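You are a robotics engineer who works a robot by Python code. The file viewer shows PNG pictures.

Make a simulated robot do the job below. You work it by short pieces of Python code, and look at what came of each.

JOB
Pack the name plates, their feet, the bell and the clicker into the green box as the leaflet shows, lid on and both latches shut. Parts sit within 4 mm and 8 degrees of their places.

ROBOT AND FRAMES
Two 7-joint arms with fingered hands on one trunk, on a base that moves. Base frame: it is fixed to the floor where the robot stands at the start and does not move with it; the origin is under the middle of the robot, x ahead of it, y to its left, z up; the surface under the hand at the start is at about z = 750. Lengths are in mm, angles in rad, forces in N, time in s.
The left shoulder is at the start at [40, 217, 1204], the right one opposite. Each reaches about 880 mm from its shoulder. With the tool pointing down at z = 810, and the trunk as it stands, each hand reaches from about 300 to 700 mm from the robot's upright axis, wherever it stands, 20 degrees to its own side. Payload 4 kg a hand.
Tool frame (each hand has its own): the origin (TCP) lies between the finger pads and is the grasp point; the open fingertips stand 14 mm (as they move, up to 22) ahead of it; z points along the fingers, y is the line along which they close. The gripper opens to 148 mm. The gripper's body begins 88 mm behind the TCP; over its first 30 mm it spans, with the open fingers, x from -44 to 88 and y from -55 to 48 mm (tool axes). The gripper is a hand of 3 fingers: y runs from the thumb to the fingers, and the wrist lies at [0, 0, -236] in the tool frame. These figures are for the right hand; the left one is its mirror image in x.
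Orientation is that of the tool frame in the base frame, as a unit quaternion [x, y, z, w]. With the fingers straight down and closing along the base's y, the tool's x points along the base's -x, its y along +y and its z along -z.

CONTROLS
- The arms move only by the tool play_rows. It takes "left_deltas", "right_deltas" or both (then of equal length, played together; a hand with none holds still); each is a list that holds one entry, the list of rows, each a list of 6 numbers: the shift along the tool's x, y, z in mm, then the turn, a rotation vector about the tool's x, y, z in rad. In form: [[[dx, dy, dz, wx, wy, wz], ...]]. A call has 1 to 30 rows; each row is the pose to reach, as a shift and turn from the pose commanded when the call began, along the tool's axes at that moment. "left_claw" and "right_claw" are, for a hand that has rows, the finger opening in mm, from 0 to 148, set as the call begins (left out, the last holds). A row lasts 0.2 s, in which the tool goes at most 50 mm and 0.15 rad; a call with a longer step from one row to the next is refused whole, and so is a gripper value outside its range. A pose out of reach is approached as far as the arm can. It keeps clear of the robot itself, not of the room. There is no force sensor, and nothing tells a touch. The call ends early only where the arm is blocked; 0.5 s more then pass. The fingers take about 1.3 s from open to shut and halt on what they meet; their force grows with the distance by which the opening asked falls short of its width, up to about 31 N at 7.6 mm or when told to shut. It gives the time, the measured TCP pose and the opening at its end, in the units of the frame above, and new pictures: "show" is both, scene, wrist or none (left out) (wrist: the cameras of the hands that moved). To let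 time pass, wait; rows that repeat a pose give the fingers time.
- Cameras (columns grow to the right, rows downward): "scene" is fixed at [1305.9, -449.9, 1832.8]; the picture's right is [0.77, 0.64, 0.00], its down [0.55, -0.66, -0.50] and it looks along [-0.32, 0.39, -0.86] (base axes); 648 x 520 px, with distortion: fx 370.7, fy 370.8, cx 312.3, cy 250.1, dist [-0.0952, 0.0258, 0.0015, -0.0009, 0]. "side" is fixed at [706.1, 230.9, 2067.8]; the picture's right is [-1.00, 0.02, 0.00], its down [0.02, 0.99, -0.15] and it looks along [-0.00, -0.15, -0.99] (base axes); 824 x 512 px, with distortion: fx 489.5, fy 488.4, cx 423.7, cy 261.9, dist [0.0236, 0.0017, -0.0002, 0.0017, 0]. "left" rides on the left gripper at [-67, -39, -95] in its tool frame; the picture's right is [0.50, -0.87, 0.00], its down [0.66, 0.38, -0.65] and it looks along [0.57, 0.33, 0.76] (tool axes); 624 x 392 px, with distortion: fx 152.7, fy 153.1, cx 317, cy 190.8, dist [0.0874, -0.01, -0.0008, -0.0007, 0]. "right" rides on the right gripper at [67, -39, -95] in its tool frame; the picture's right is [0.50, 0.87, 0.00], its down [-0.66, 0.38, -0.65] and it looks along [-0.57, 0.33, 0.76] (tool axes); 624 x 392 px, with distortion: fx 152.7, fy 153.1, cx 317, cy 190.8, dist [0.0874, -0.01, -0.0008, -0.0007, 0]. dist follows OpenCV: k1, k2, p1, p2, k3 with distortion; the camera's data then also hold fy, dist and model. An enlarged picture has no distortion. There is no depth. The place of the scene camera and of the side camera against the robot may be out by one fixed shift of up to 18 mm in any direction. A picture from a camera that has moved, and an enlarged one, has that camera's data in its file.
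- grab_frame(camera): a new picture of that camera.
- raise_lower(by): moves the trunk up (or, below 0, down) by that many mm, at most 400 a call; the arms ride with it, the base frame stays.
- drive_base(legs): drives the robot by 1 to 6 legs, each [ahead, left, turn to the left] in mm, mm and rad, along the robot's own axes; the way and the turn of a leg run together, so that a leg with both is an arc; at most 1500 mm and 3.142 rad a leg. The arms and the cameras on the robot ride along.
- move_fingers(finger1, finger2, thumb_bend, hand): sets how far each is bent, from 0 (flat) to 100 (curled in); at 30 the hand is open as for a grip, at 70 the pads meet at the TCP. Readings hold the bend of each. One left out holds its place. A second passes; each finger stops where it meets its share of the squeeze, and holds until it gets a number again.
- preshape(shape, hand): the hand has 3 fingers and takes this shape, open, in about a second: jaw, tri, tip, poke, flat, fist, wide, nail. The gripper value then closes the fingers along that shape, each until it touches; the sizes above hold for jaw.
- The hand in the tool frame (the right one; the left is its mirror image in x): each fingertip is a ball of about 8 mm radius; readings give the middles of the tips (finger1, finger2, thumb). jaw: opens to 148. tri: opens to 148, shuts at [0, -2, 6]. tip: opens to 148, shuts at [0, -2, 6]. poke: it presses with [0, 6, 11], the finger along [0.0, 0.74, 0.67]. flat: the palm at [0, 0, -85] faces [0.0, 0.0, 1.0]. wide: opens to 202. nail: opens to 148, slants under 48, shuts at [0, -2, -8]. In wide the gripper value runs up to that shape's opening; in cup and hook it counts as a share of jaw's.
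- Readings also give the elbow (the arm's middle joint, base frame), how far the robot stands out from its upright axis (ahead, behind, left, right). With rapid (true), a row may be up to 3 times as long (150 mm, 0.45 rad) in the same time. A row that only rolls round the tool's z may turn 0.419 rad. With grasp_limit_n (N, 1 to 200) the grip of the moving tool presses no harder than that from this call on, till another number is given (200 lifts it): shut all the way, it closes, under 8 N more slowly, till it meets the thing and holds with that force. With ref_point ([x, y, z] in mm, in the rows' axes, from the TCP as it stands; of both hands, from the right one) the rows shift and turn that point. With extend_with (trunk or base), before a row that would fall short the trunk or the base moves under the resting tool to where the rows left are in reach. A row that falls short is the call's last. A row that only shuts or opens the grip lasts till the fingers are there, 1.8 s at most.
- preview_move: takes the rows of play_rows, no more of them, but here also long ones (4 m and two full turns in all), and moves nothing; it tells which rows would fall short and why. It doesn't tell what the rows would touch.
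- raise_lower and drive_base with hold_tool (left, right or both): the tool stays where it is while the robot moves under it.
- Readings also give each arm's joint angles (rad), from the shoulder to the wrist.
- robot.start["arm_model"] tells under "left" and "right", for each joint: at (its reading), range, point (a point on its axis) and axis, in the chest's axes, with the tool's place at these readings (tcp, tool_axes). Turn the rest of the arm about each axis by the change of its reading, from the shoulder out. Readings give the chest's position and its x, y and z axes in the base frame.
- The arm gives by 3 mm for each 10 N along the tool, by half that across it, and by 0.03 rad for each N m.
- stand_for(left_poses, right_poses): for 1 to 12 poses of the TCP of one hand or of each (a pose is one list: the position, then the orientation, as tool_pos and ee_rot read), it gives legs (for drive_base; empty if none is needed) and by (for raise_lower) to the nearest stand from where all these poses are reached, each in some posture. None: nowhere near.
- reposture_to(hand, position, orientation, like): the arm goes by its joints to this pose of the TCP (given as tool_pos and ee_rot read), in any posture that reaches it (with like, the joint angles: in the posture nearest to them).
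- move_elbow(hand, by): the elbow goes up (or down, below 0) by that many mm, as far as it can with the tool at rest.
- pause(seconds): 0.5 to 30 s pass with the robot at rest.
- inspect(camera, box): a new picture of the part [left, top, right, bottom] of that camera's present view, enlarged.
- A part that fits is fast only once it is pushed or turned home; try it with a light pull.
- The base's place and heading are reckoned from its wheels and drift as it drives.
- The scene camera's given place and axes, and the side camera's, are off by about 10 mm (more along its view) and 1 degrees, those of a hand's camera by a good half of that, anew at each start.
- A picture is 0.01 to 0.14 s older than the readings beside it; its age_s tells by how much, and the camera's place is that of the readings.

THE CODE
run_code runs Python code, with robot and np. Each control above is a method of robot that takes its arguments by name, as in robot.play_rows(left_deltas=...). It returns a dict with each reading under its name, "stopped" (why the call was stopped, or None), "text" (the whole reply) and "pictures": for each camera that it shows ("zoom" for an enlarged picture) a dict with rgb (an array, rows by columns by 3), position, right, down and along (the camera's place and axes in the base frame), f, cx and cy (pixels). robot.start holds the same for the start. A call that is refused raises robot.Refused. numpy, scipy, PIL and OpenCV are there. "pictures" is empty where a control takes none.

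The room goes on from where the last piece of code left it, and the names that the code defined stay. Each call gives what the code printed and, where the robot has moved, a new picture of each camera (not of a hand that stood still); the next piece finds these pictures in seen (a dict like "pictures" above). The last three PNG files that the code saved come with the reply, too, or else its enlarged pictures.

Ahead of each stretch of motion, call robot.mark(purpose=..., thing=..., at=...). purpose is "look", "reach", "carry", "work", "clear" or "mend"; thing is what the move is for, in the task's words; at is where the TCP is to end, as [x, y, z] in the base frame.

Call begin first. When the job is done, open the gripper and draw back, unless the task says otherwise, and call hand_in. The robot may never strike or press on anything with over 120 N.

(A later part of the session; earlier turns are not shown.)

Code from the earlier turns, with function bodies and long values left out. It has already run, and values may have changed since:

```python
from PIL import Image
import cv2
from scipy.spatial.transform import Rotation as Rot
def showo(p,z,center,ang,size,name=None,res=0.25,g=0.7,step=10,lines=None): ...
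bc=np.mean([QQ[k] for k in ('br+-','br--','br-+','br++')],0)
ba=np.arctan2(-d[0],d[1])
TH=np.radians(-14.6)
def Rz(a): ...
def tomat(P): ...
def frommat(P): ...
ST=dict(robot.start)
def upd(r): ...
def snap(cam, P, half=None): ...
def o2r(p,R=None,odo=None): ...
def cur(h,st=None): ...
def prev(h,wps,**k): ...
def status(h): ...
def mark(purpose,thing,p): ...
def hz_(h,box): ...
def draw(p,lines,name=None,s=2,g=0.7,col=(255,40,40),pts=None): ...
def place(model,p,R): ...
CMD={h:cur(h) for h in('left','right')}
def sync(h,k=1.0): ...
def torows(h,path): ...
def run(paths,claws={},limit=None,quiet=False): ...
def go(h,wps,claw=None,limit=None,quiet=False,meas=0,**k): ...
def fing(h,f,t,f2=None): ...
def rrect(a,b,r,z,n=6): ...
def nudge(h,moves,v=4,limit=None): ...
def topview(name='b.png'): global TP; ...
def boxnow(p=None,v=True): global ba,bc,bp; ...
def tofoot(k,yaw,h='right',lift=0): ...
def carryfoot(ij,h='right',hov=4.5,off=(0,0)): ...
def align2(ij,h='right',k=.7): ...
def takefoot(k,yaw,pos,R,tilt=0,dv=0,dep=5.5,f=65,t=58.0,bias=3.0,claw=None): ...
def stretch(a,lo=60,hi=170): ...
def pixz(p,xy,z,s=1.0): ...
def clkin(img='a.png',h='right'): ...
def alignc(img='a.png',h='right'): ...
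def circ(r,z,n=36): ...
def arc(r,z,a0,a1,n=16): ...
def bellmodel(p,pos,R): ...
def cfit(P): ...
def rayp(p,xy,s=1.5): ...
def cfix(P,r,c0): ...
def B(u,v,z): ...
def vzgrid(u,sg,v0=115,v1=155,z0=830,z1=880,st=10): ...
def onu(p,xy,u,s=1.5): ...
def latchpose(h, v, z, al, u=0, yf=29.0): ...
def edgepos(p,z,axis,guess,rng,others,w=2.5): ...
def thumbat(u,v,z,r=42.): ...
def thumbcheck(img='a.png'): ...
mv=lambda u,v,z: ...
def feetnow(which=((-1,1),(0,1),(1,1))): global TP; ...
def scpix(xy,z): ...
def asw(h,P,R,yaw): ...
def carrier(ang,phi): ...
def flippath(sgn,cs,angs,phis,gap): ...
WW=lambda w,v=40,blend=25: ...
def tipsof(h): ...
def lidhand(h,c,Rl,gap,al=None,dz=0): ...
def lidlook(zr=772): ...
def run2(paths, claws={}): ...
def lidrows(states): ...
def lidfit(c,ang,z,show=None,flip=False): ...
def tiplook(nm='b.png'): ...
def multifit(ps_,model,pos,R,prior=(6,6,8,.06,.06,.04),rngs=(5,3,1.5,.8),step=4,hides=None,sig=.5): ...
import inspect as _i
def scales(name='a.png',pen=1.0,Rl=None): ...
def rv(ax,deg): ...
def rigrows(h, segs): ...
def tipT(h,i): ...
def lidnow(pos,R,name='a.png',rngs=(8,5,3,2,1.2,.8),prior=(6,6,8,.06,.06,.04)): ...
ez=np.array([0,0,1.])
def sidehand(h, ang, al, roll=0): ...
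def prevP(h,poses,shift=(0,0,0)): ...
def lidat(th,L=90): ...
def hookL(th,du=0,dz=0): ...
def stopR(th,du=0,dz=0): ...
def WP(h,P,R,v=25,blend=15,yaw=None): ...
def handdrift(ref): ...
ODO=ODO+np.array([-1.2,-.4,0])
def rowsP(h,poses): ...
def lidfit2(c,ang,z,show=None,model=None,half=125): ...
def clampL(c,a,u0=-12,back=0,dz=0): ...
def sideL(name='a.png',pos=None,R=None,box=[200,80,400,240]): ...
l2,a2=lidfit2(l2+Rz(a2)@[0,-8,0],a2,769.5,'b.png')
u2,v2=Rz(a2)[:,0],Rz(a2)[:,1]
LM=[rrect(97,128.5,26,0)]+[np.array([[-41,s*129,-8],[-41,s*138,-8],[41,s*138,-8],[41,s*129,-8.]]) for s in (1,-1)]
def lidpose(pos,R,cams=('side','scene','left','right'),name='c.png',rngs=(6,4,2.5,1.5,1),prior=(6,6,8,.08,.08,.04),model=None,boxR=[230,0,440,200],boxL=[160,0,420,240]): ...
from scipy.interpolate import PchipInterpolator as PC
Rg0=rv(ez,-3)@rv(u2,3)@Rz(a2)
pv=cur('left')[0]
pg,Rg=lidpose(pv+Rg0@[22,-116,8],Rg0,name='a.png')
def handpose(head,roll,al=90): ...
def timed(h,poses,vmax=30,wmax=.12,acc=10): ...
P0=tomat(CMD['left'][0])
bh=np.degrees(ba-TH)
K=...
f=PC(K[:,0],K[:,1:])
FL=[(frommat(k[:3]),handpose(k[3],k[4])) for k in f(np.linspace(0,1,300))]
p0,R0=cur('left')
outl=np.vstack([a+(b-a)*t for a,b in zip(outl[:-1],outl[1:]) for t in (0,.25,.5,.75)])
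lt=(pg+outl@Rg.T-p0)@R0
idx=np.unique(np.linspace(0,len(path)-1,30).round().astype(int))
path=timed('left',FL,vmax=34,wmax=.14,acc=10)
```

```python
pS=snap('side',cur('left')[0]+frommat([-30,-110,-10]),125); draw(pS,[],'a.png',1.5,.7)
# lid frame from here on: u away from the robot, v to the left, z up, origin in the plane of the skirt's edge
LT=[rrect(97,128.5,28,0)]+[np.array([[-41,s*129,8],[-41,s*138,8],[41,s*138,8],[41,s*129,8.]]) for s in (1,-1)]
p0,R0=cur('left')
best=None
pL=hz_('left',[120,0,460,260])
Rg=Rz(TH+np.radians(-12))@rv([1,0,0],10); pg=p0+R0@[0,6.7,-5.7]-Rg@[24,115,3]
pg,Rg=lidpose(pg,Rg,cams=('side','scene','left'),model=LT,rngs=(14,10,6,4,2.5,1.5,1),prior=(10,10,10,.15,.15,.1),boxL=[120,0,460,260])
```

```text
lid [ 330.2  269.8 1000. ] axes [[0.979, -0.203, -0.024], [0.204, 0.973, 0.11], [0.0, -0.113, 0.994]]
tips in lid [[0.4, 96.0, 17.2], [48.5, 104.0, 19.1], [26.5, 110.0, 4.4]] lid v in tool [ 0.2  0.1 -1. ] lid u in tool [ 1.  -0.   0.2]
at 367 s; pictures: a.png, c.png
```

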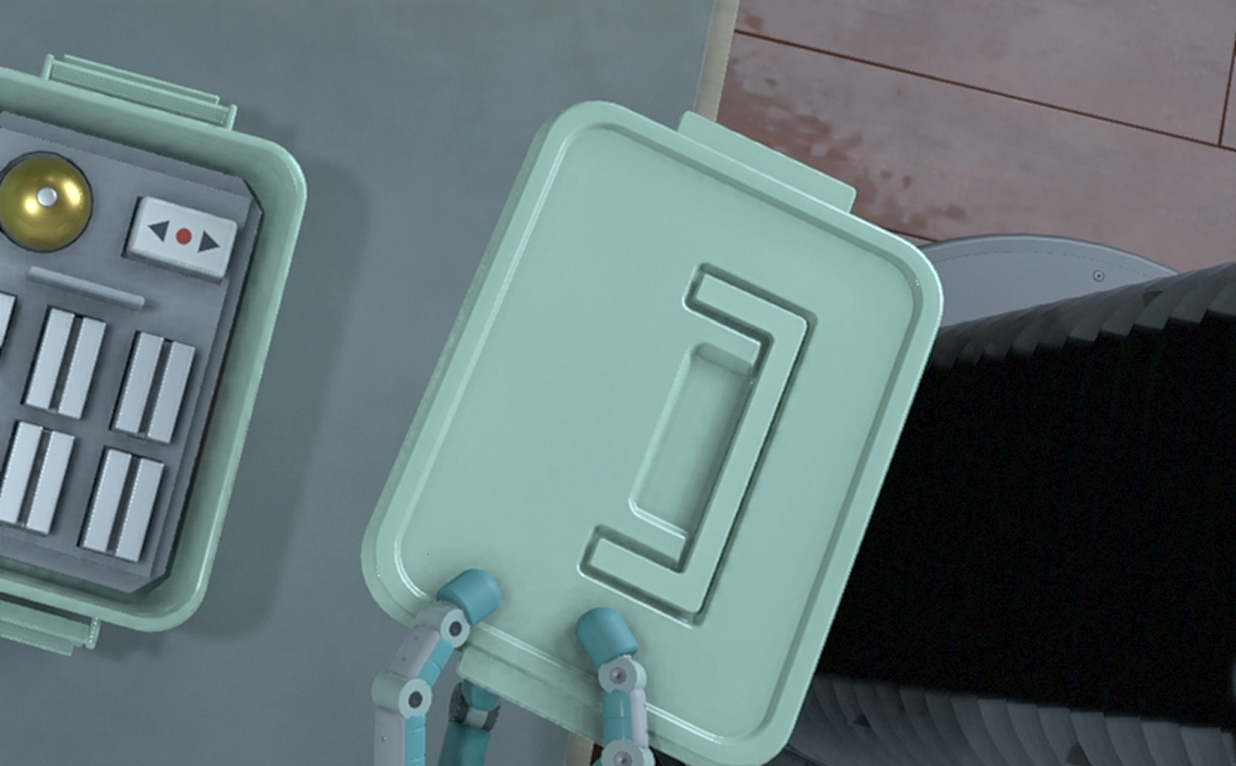

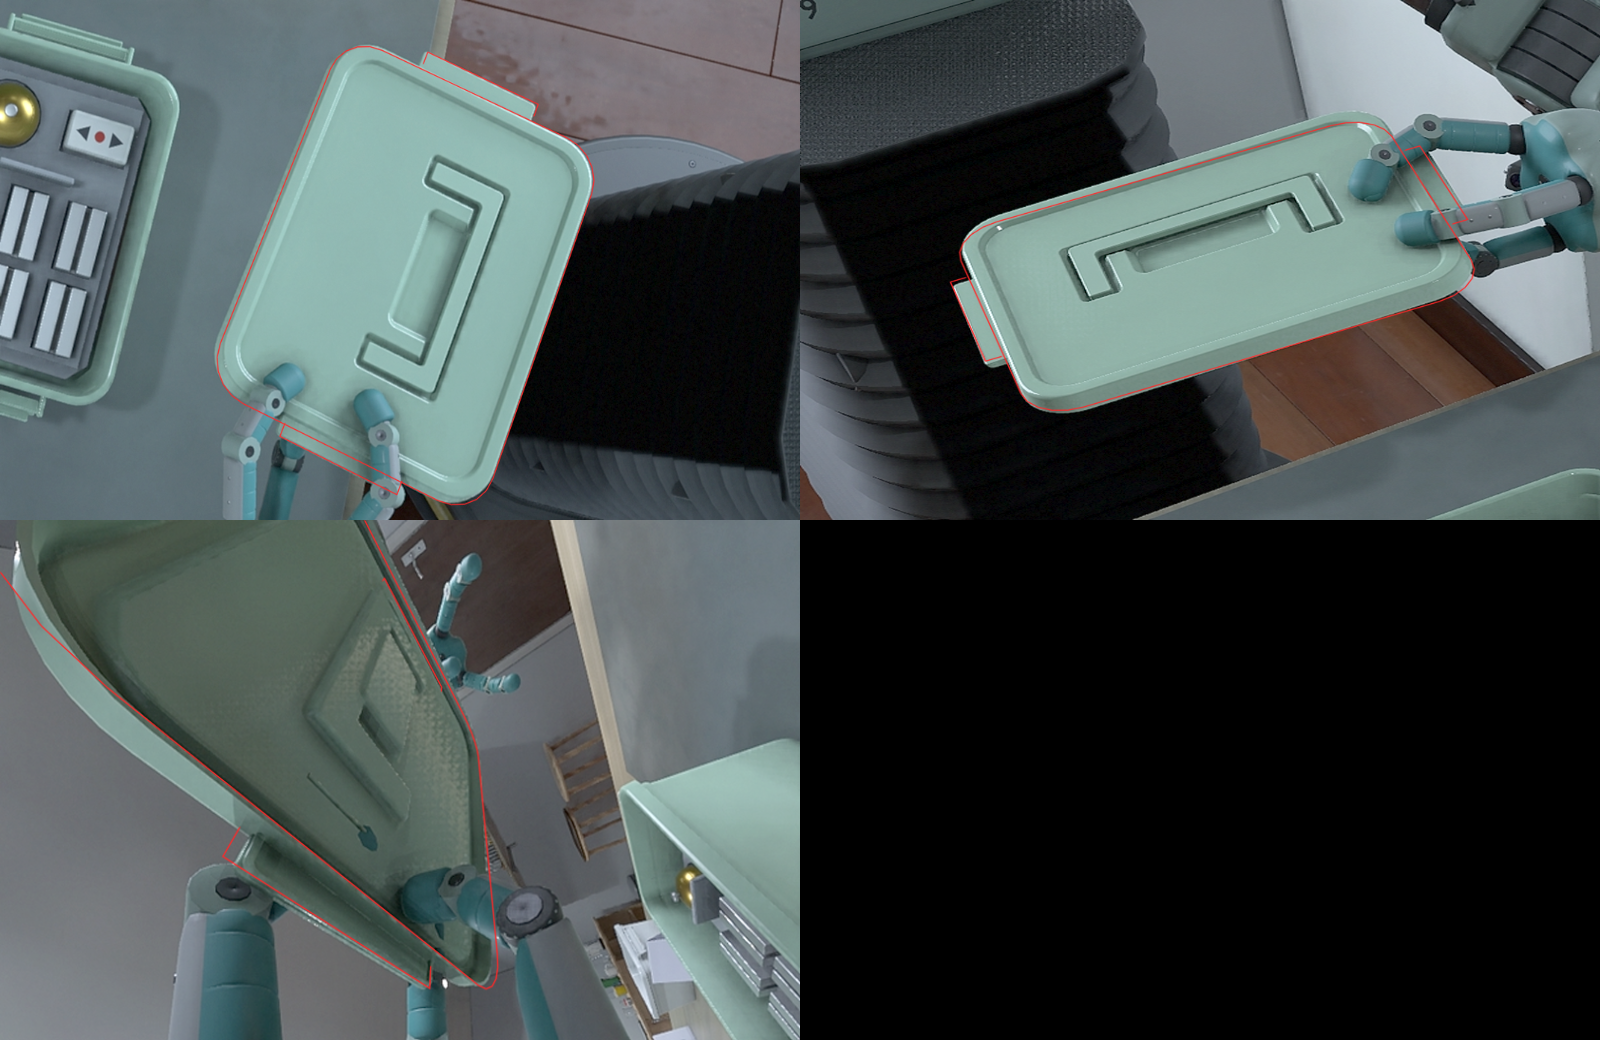

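```python
p0,R0=cur('left'); GR=((pg-p0)@R0,R0.T@Rg)
mark('carry','lid',p0+frommat([230,60,0]))
r=upd(robot.drive_base(legs=[[230,60,0]])); print(r['text'][:60],ST['robot x, y, heading'])
for h in ('left','right'): sync(h,1); status(h)
print(ST['left_fingertips'],ST['left_bend'],tomat(ST['left_elbow']),tomat(ST['right_elbow']))
p0,R0=cur('left'); pg,Rg=lidpose(p0+R0@GR[0],R0@GR[1],cams=('side','scene','left'),model=LT,rngs=(10,6,4,2.5,1.5,1),prior=(10,10,10,.15,.15,.1),boxL=[120,0,460,260])
```

```text
t: 370.2
left_tool_pos: [692.9, 255.8, 1009.6]
left_ee_rot:  [112.7, 274.6, -0.266]
left mat [ 604.2  426.6 1009.6] yaw 268.32 tilt [-89.9, 3.03] open 17.0 q [0.92, 0.54, -0.37, 1.3, -1.46, 1.73, 1.52] t 370.2
right mat [571.4  19.4 951.1] yaw 267.64 tilt [60.17, -2.24] open 76.3 q [1.35, 1.04, -1.21, 1.32, -1.22, 1.67, -1.82] t 370.2
[[-27.5, 18.2, 4.9], [19.7, 19.3, 4.4], [-0.2, 6.7, -5.7]] [57.0, 60.0, 83.0] [355.4 686.7 908.1] [ 281.1 -227.6 1046.1]
lid [561.1 333.9 997.8] axes [[0.981, -0.193, -0.017], [0.193, 0.975, 0.111], [-0.005, -0.113, 0.994]]
tips in lid [[-2.4, 92.8, 19.9], [44.1, 101.0, 20.7], [23.0, 106.3, 7.1]] lid v in tool [ 0.2  0.1 -1. ] lid u in tool [ 1.  -0.   0.2]
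at 370 s; pictures: scene, right, left, side, c.png
```

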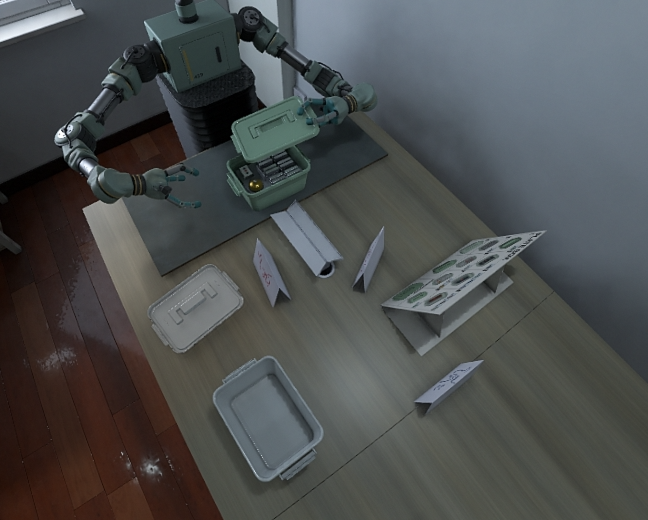

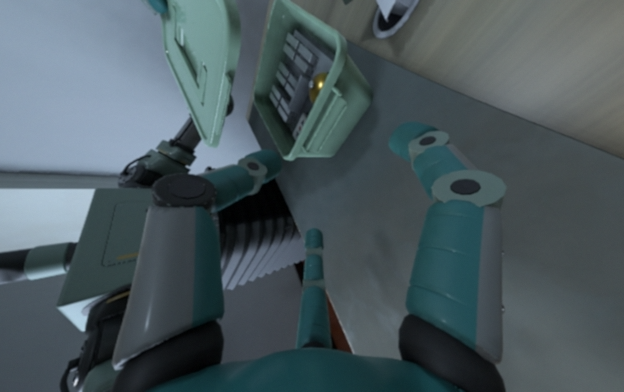

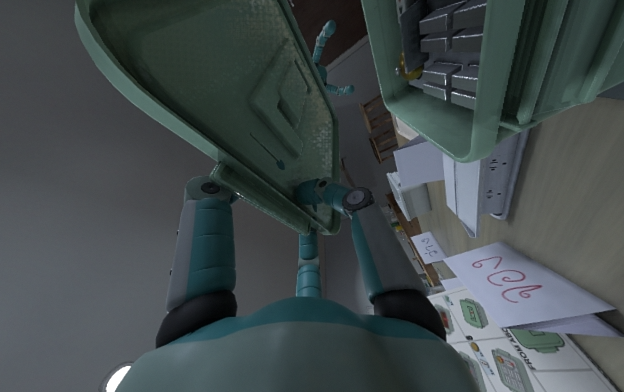

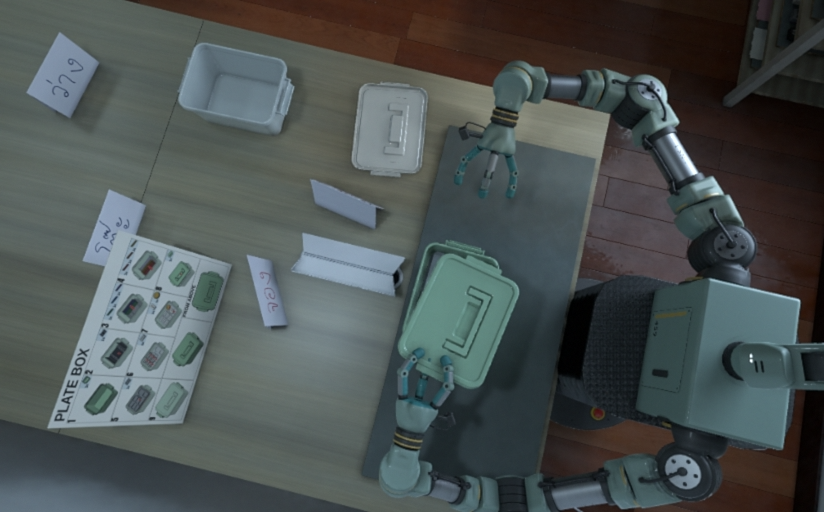

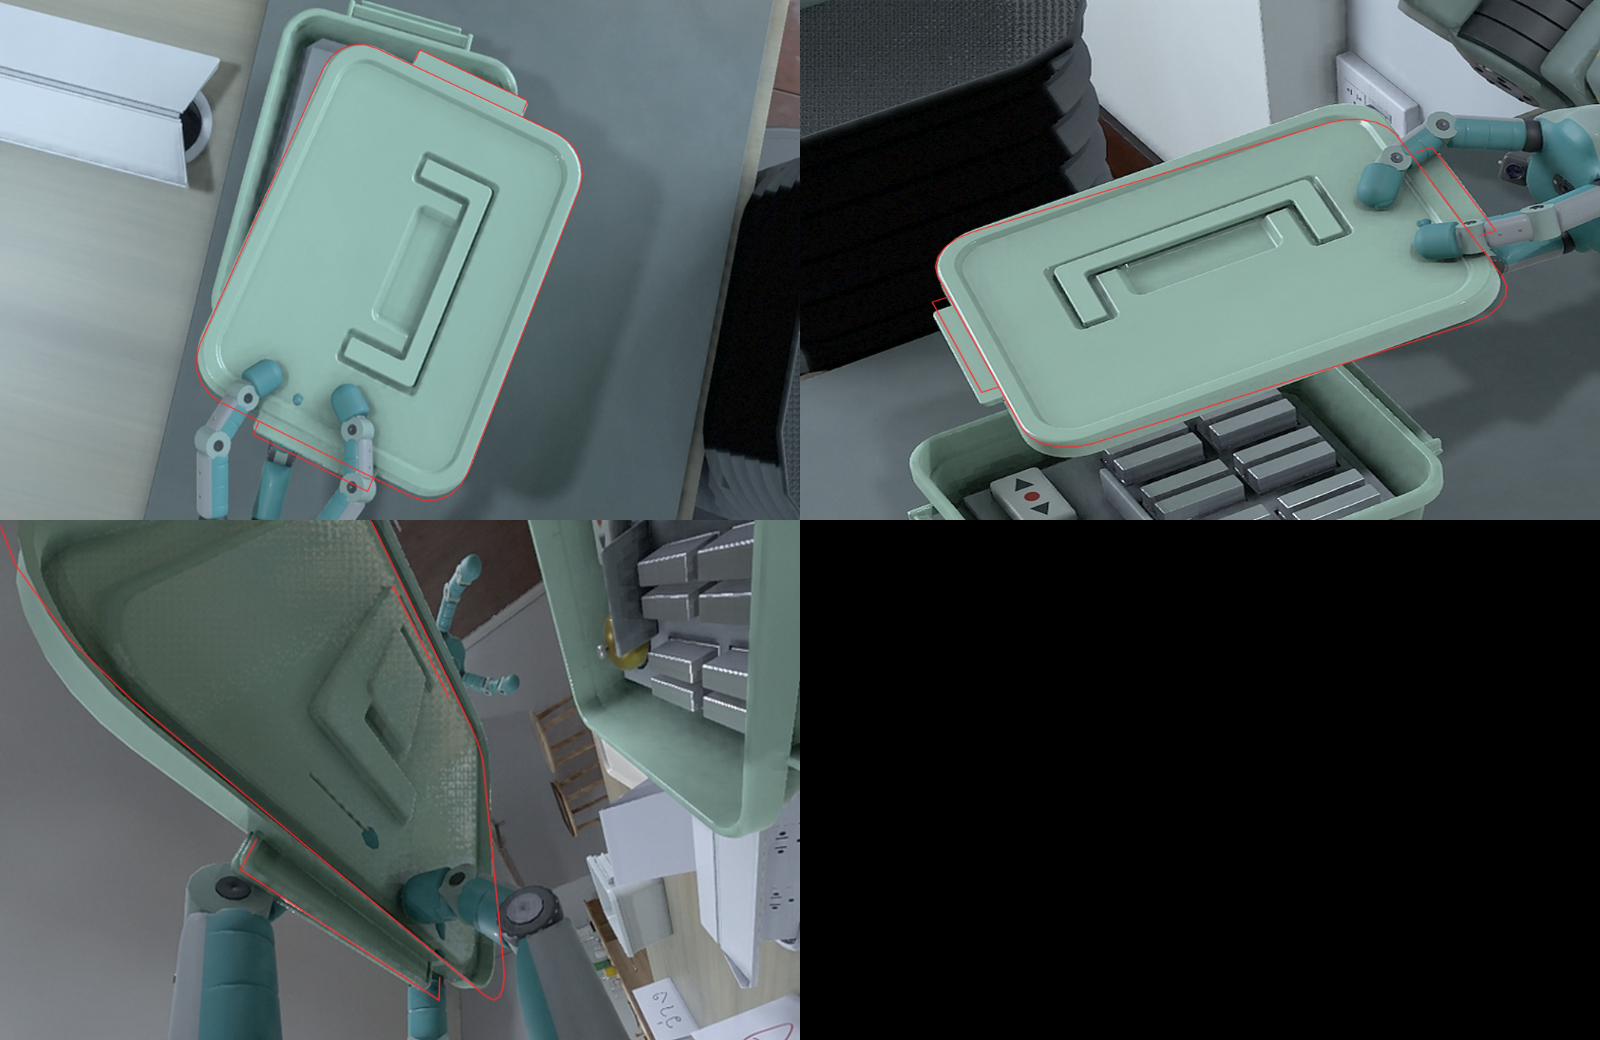

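```python
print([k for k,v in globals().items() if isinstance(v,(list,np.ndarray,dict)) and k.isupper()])
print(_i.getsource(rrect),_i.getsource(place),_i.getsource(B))
RIM=[rrect(93.5,124.5,24,877),rrect(87,118,18,879.5)]
LAT=[np.array([[-44.5,s*137.7,843.5],[44.5,s*137.7,843.5]]) for s in (1,-1)]+[np.array([[q*50,s*125,870],[q*50,s*138,870],[q*50,s*138,862]]) for s in (1,-1) for q in (1,-1)]
bo=np.r_[bc[:2],0]; Rb=Rz(ba)
pL=hz_('left',[340,0,600,180]); pR=hz_('right',[220,0,420,170])
draw(pL,place(RIM+LAT,bo,Rb),'a.png',1.8,.6); draw(pR,place(RIM+LAT,bo,Rb),'b.png',1.8,.6)
draw(snap('scene',B(0,0,870),50),place(RIM+LAT,bo,Rb),'c.png',1.8,.7);
```

```text
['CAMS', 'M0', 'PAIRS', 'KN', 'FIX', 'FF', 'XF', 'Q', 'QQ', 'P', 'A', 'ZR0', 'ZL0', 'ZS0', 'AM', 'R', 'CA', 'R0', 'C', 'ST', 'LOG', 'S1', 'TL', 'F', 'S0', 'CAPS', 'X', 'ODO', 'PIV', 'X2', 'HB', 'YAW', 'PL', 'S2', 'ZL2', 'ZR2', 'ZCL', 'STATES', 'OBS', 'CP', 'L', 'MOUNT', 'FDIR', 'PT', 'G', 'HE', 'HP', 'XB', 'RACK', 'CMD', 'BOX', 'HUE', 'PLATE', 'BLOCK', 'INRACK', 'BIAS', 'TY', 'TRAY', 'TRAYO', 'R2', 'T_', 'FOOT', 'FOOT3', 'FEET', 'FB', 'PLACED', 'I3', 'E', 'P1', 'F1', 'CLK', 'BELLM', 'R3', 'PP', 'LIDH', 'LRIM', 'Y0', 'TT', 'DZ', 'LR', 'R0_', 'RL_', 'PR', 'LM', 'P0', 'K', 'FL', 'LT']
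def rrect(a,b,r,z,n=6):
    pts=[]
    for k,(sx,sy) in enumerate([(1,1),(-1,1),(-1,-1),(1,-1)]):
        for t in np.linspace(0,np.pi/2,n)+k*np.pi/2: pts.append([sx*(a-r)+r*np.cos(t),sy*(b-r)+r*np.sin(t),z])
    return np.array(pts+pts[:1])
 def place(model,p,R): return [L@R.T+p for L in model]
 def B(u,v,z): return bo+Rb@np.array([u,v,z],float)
at 370 s; pictures: a.png, b.png, c.png
```

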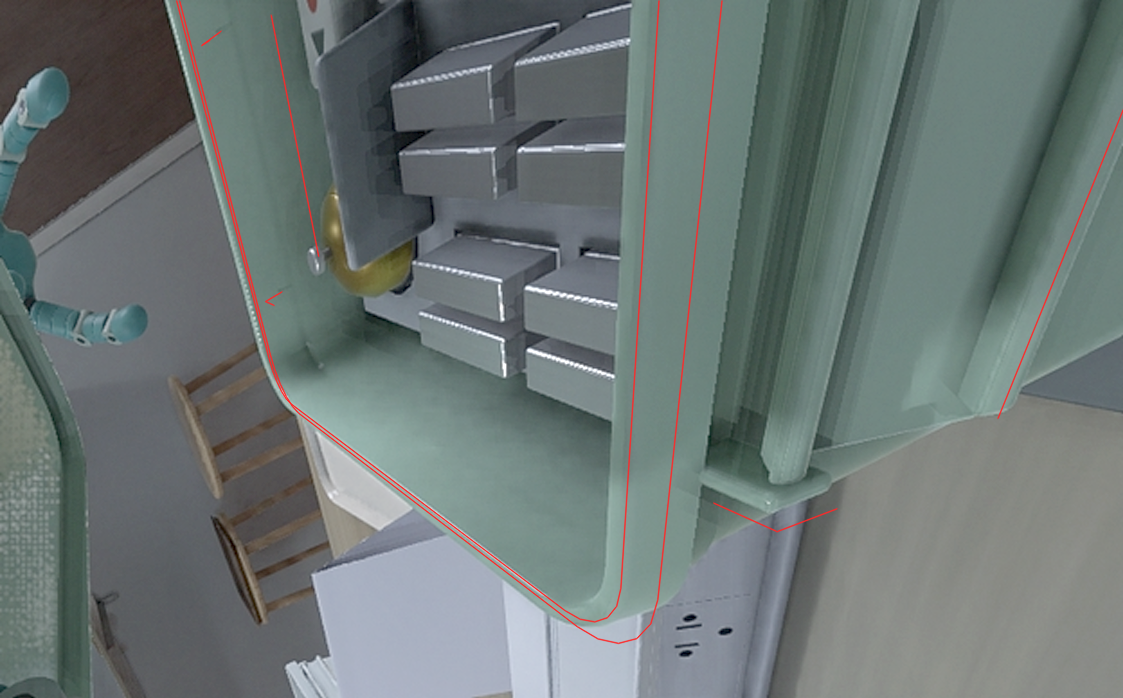

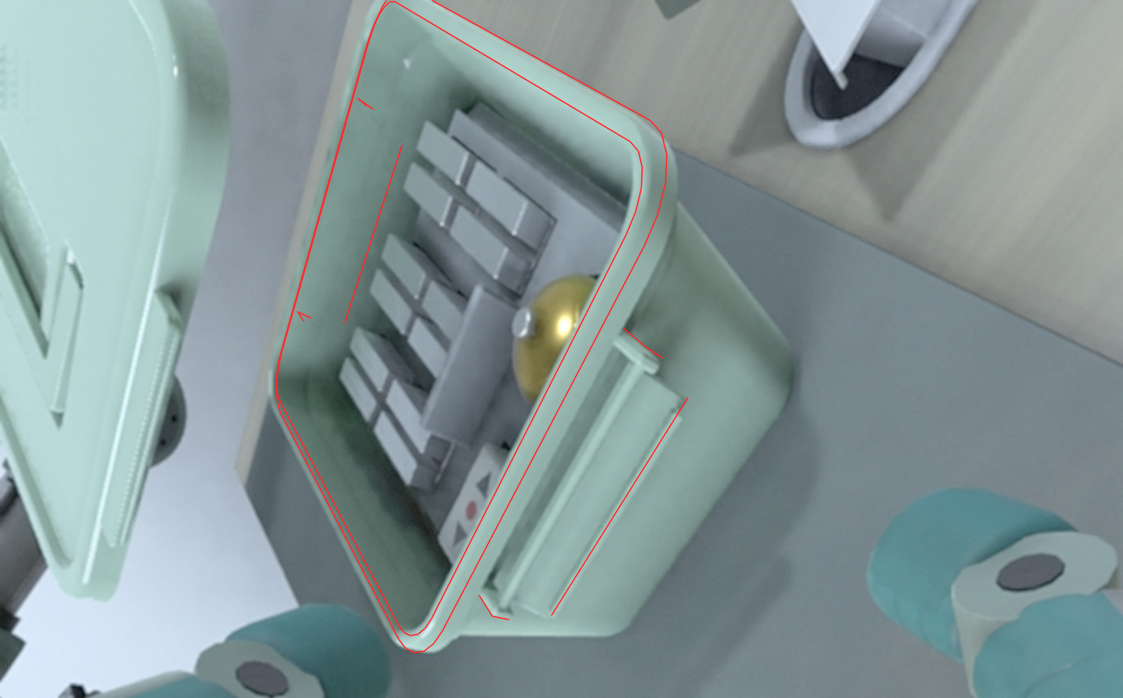

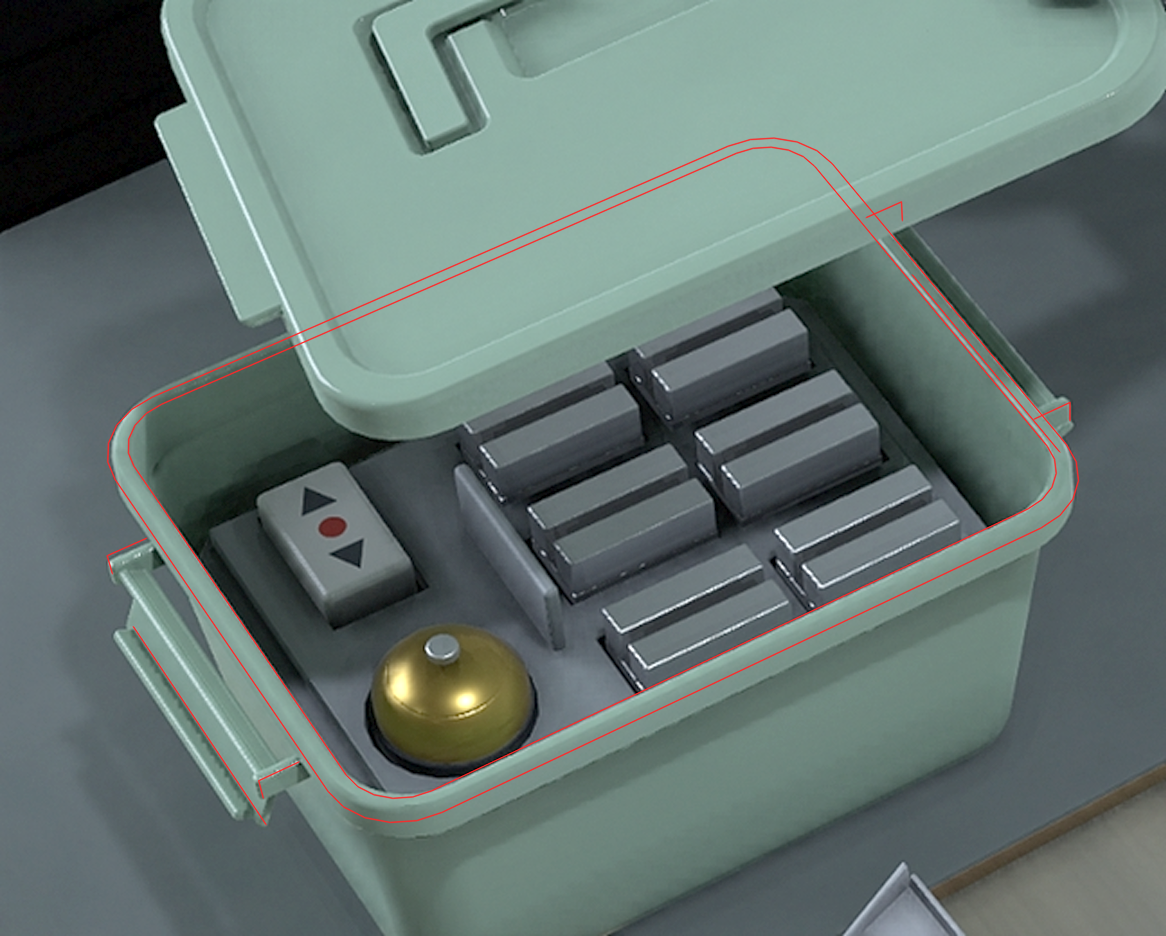

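```python
ODO=ODO+np.r_[frommat([3.2,1.8,0])[:2],0]
for h in ('left','right'): sync(h,1)
LT=[rrect(97.2,128.4,32,0,8)]+[np.array([[-41,s*129,8],[-41,s*138,8],[41,s*138,8],[41,s*129,8.]]) for s in (1,-1)]
pg,Rg=lidpose(pg,Rg,cams=('side','left'),model=LT,rngs=(5,3,2,1.2),prior=(5,5,5,.05,.05,.05),boxL=[120,0,460,260])
def lidmove(pt,Rt):
    # commanded left-hand pose that brings the held lid from (pg,Rg) to (pt,Rt)
    Rd=Rt@Rg.T; pm,Rm=cur('left'); pc,Rc=CMD['left']
    return pc+(pt+Rd@(pm-pg)-pm),Rd@Rc
Rt=Rb@rv([1,0,0],3); pt=B(0,57,880+12+6.7)
P1_,R1_=lidmove(pt+45*ez,Rt); P2_,R2_=lidmove(pt,Rt)
wp=[WP('left',P1_,R1_,v=22,blend=25),WP('left',P2_,R2_,v=14)]
print(tomat(P2_),np.degrees(tomat([wp[1]['w'][4],wp[1]['w'][5],0]))); prev('left',wp)
# where the elbow would come to at the present swivel
def shoulder(h):
    c=np.array(ST['chest position']); A=np.array(ST['chest axes']); return o2r(c+A.T@np.array(robot.start['arm_model'][h]['point'][1]))
print(robot.start['arm_model']['left']['point'][:4]); print(tomat(shoulder('left')))
```

```text
lid [561.5 333.3 999.2] axes [[0.98, -0.199, -0.016], [0.199, 0.972, 0.121], [-0.009, -0.122, 0.992]]
tips in lid [[-0.6, 95.7, 17.3], [45.9, 104.1, 17.9], [24.7, 109.2, 4.3]] lid v in tool [ 0.2  0.1 -1. ] lid u in tool [ 1.  -0.   0.2]
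[615.4 442.1 902.4] [-93.2 -12.3   0. ]
8 rows: every row is in reach
left fingertips at the last pose, as now bent (base frame): [[676.0, 267.0, 921.0], [724.0, 261.0, 922.0], [705.0, 272.0, 909.0]]
[[34.8, 145.6, 1.1], [34.8, 215.7, 1.1], [94.6, 304.1, 25.9], [255.8, 492.7, 94.5]]
[  85.3  512.  1077.7]
at 370 s; pictures: scene, side, c.png
```

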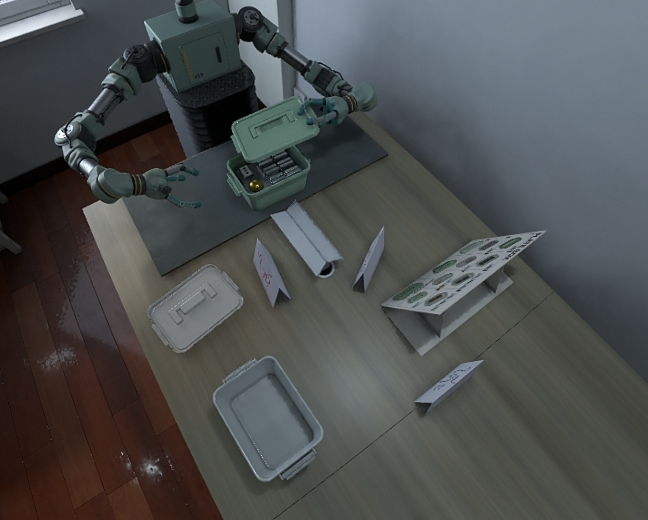

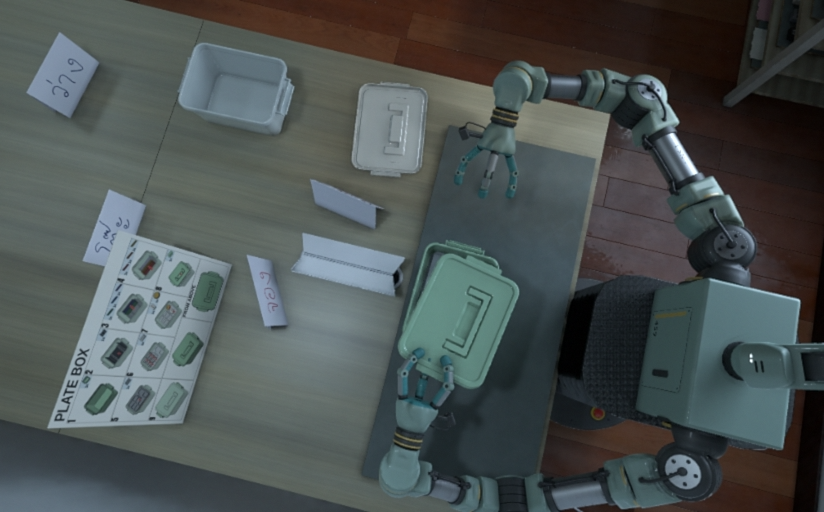

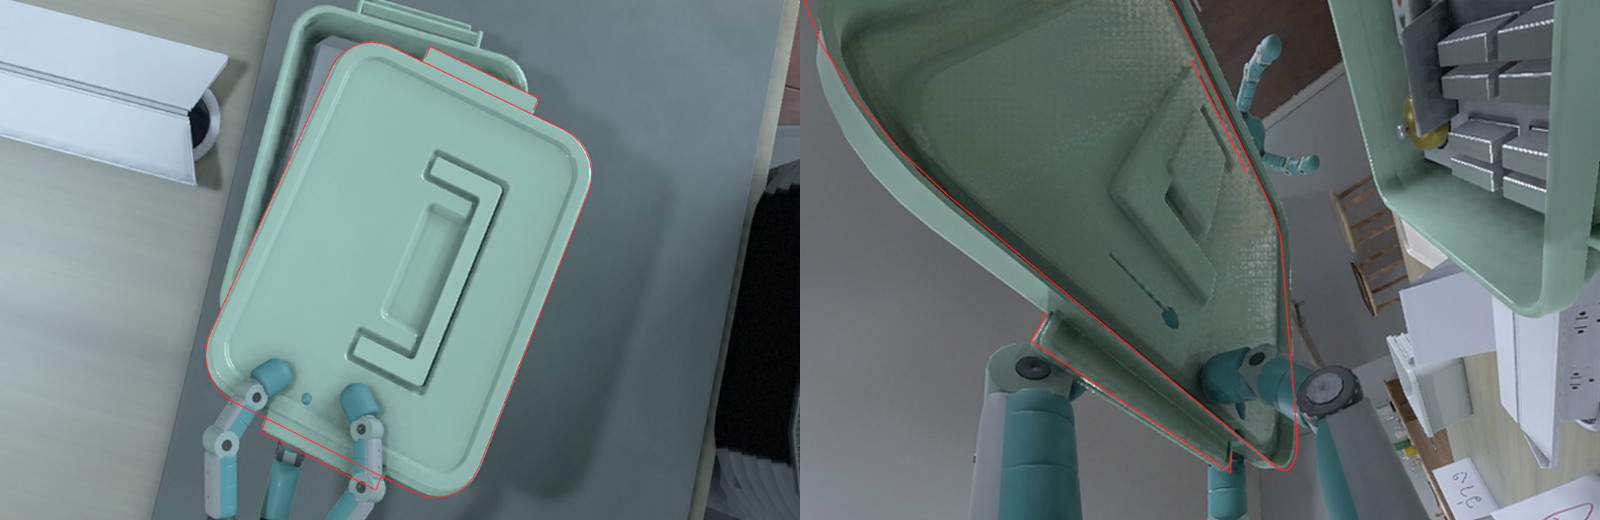

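```python
mark('carry','lid',P2_)
r=upd(robot.move_elbow(hand='left',by=90)); print(tomat(ST['left_elbow'])); status('left')
p0,R0=cur('left'); print(tomat(p0-CMD['left'][0]))
go('left',wp); print(tomat(ST['left_elbow']),ST['left_fingertips'])
pg,Rg=lidpose(pt,Rt,cams=('side','scene','left','right'),model=LT,rngs=(5,3,2,1.2),prior=(5,5,5,.05,.05,.05),boxL=[120,0,460,260],boxR=[200,0,400,180])
print('in box',(pg-bo)@Rb,np.degrees(Rot.from_matrix(Rb.T@Rg).as_rotvec()).round(2))
showo(snap('side',B(0,25,880),100),886,B(0,25,886),ba,(230,380),'a.png',res=.3,lines=[rrect(93.5,124.5,28,0)[:,:2]-[0,25]])
```

```text
[349.4 750.9 996.4]
left mat [ 607.5  428.6 1009.6] yaw 268.3 tilt [-89.98, 2.92] open 17.0 q [1.22, 0.8, -1.14, 1.3, -0.71, 1.38, 1.28] t 372.0
[0.  0.2 0. ]
left mat [616.1 441.3 900.1] yaw 277.3 tilt [-93.54, -12.46] open 17.1 q [0.94, 0.79, -1.06, 1.27, -0.62, 1.25, 1.06] t 374.1
  rows 8 err [ 0.7 -0.8 -2.3] [-0.26, -0.36, -0.02]
[318.7 752.1 927.7] [[-29.1, 17.7, 5.2], [19.7, 19.3, 4.4], [-0.2, 6.7, -5.7]]
lid [586.1 340.6 899.8] axes [[1.0, -0.031, -0.003], [0.031, 0.998, 0.057], [0.001, -0.057, 0.998]]
tips in lid [[-1.4, 94.0, 12.9], [46.6, 102.9, 14.3], [25.6, 107.9, 0.5]] lid v in tool [ 0.2  0.1 -1. ] lid u in tool [ 1.  -0.   0.2]
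in box [  0.2  57.3 899.8] [3.3 0.2 0.2]
at 374 s; pictures: scene, left, side, c.png, a.png
```

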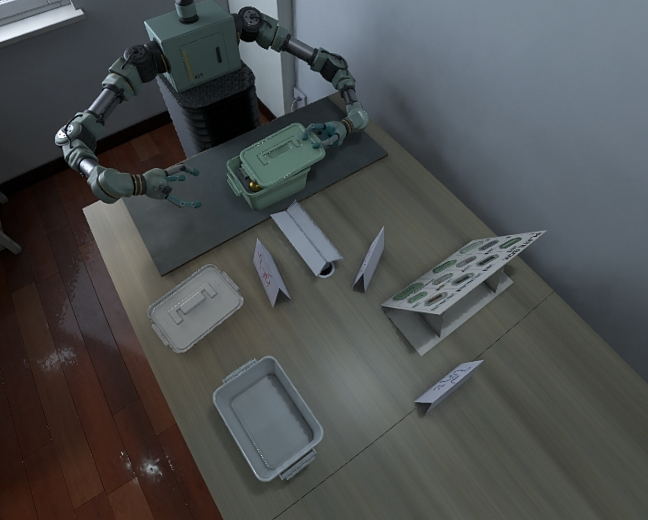

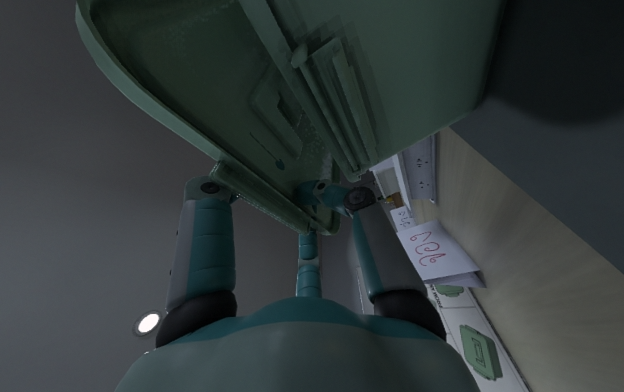

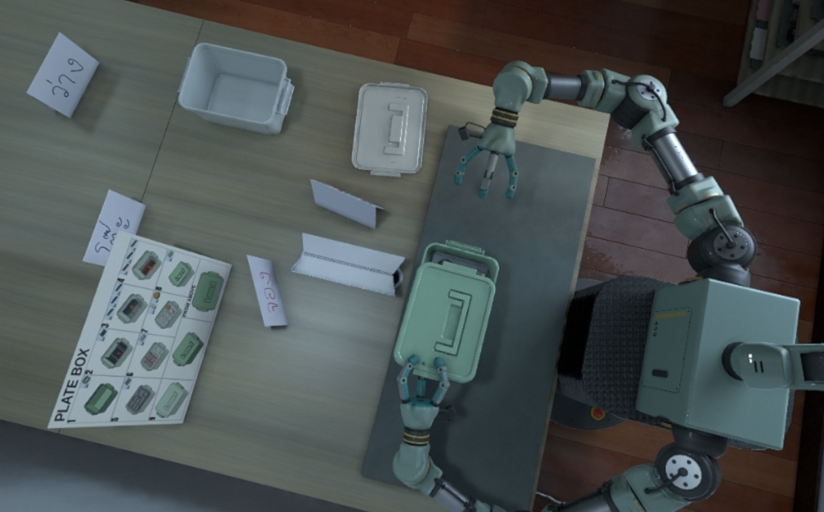

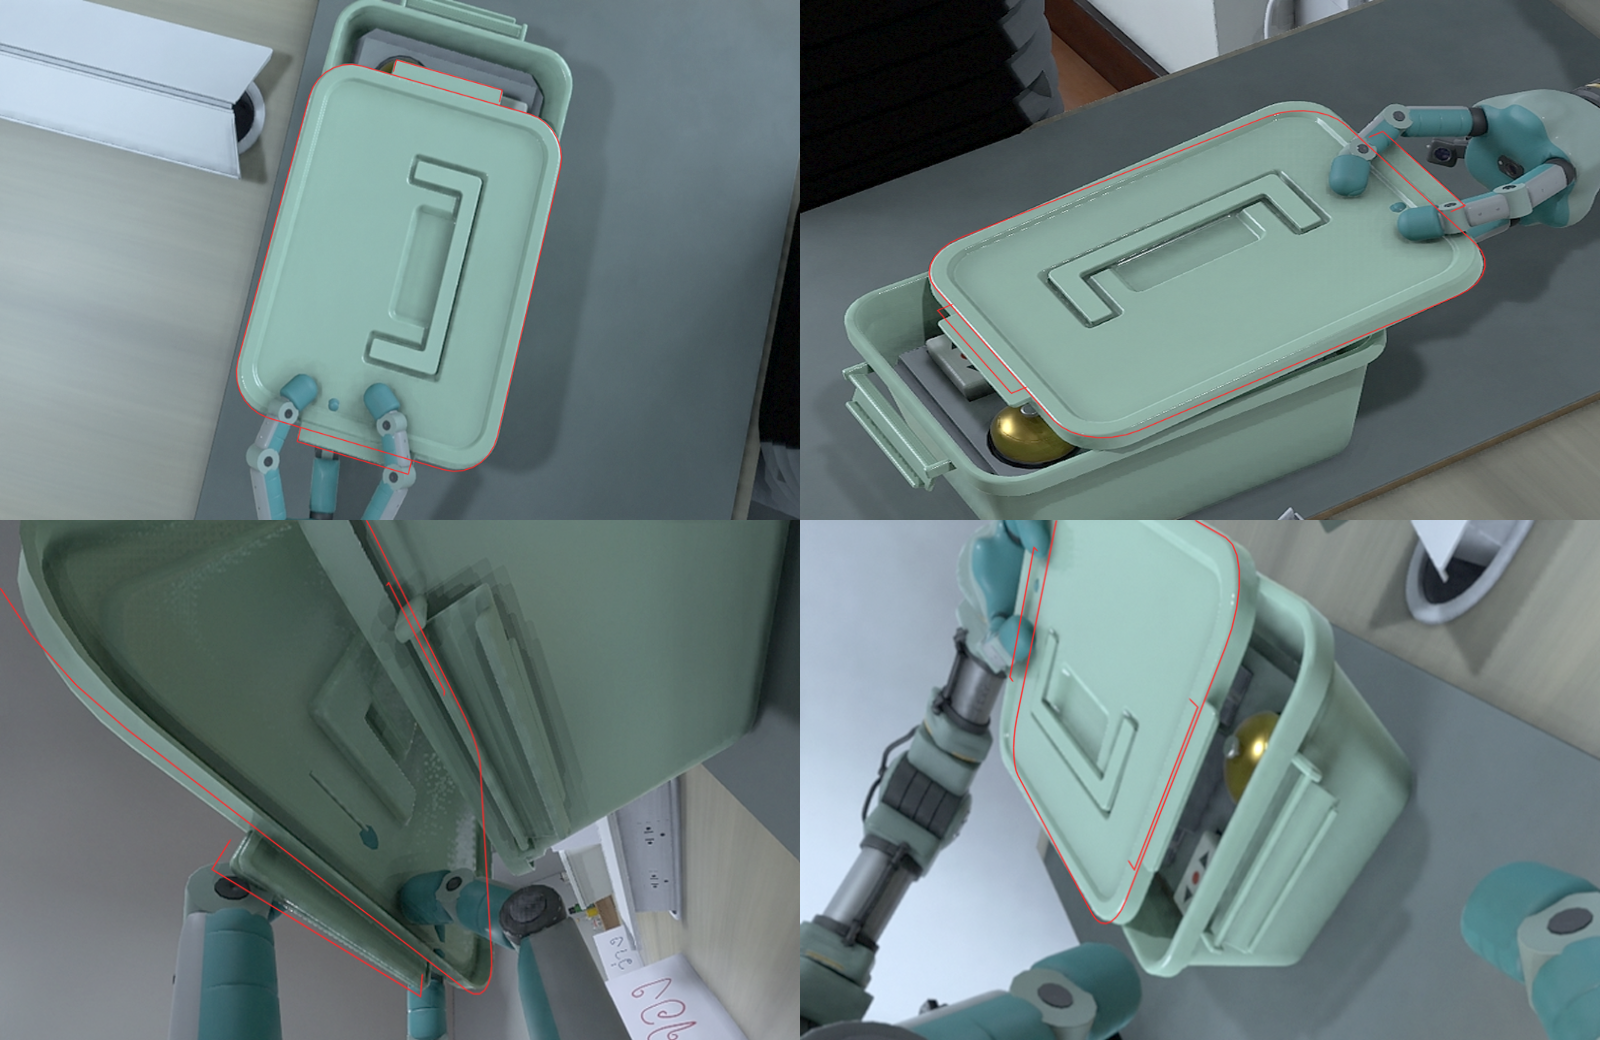

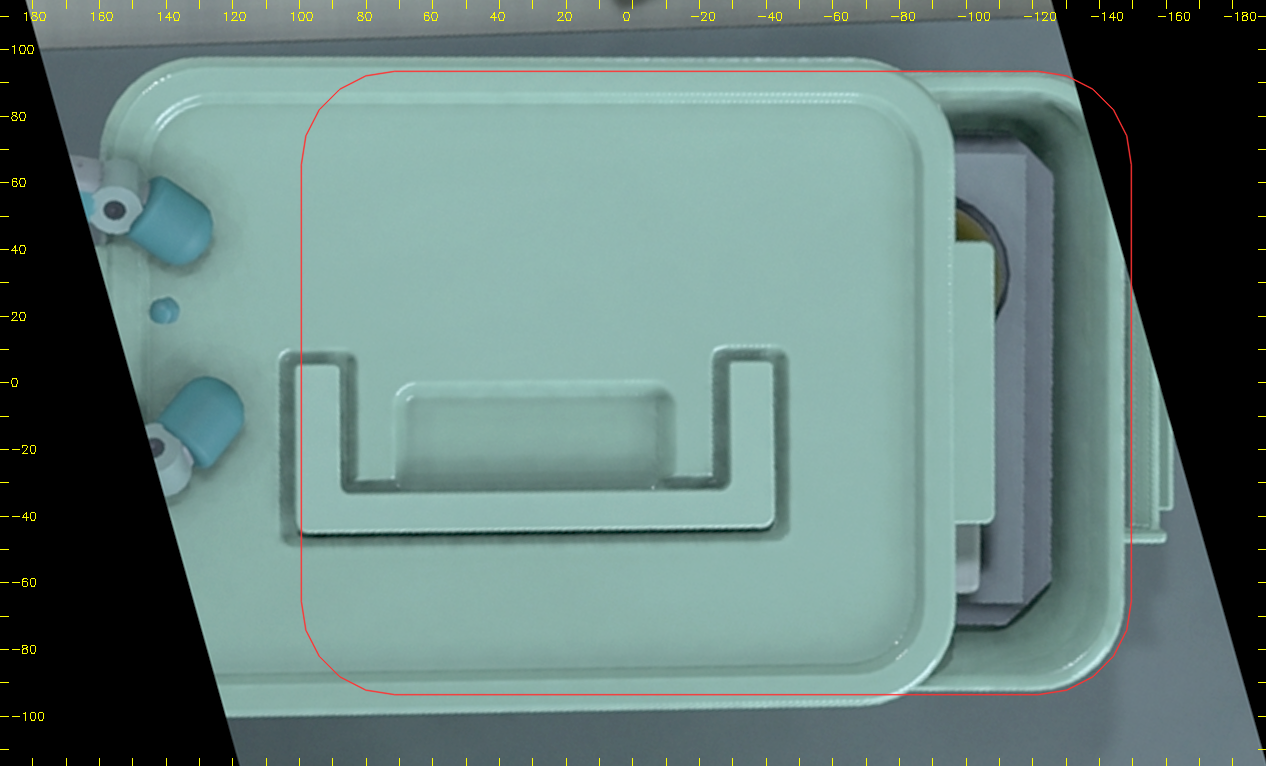

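```python
pm=cur('left')[0]; ub=Rb[:,0]; vb=Rb[:,1]
mark('carry','lid',pm-24*ez)
nudge('left',[(-24*ez+.5*ub,rv(ub,-2.5),pm)],v=6)
status('left'); print(ST['left_fingertips'],ST['left_bend'],tomat(ST['left_elbow']))
draw(hz_('left',[200,0,420,240]),[],'a.png',1.5,.55)
draw(hz_('right',[220,0,400,170]),[],'b.png',1.7,.7)
draw(snap('scene',B(0,30,870),50),[],'c.png',1.6,.7);
```

```text
left mat [617.5 442.7 878. ] yaw 277.83 tilt [-95.67, -12.76] open 17.5 q [0.9, 0.75, -1.05, 1.18, -0.62, 1.33, 0.97] t 375.7
[[-29.1, 17.7, 5.2], [20.9, 17.7, 5.0], [-0.4, 5.9, -4.5]] [56.0, 60.0, 83.0] [316.9 736.9 911.1]
at 376 s; pictures: scene, left, side, a.png, b.png, c.png
```

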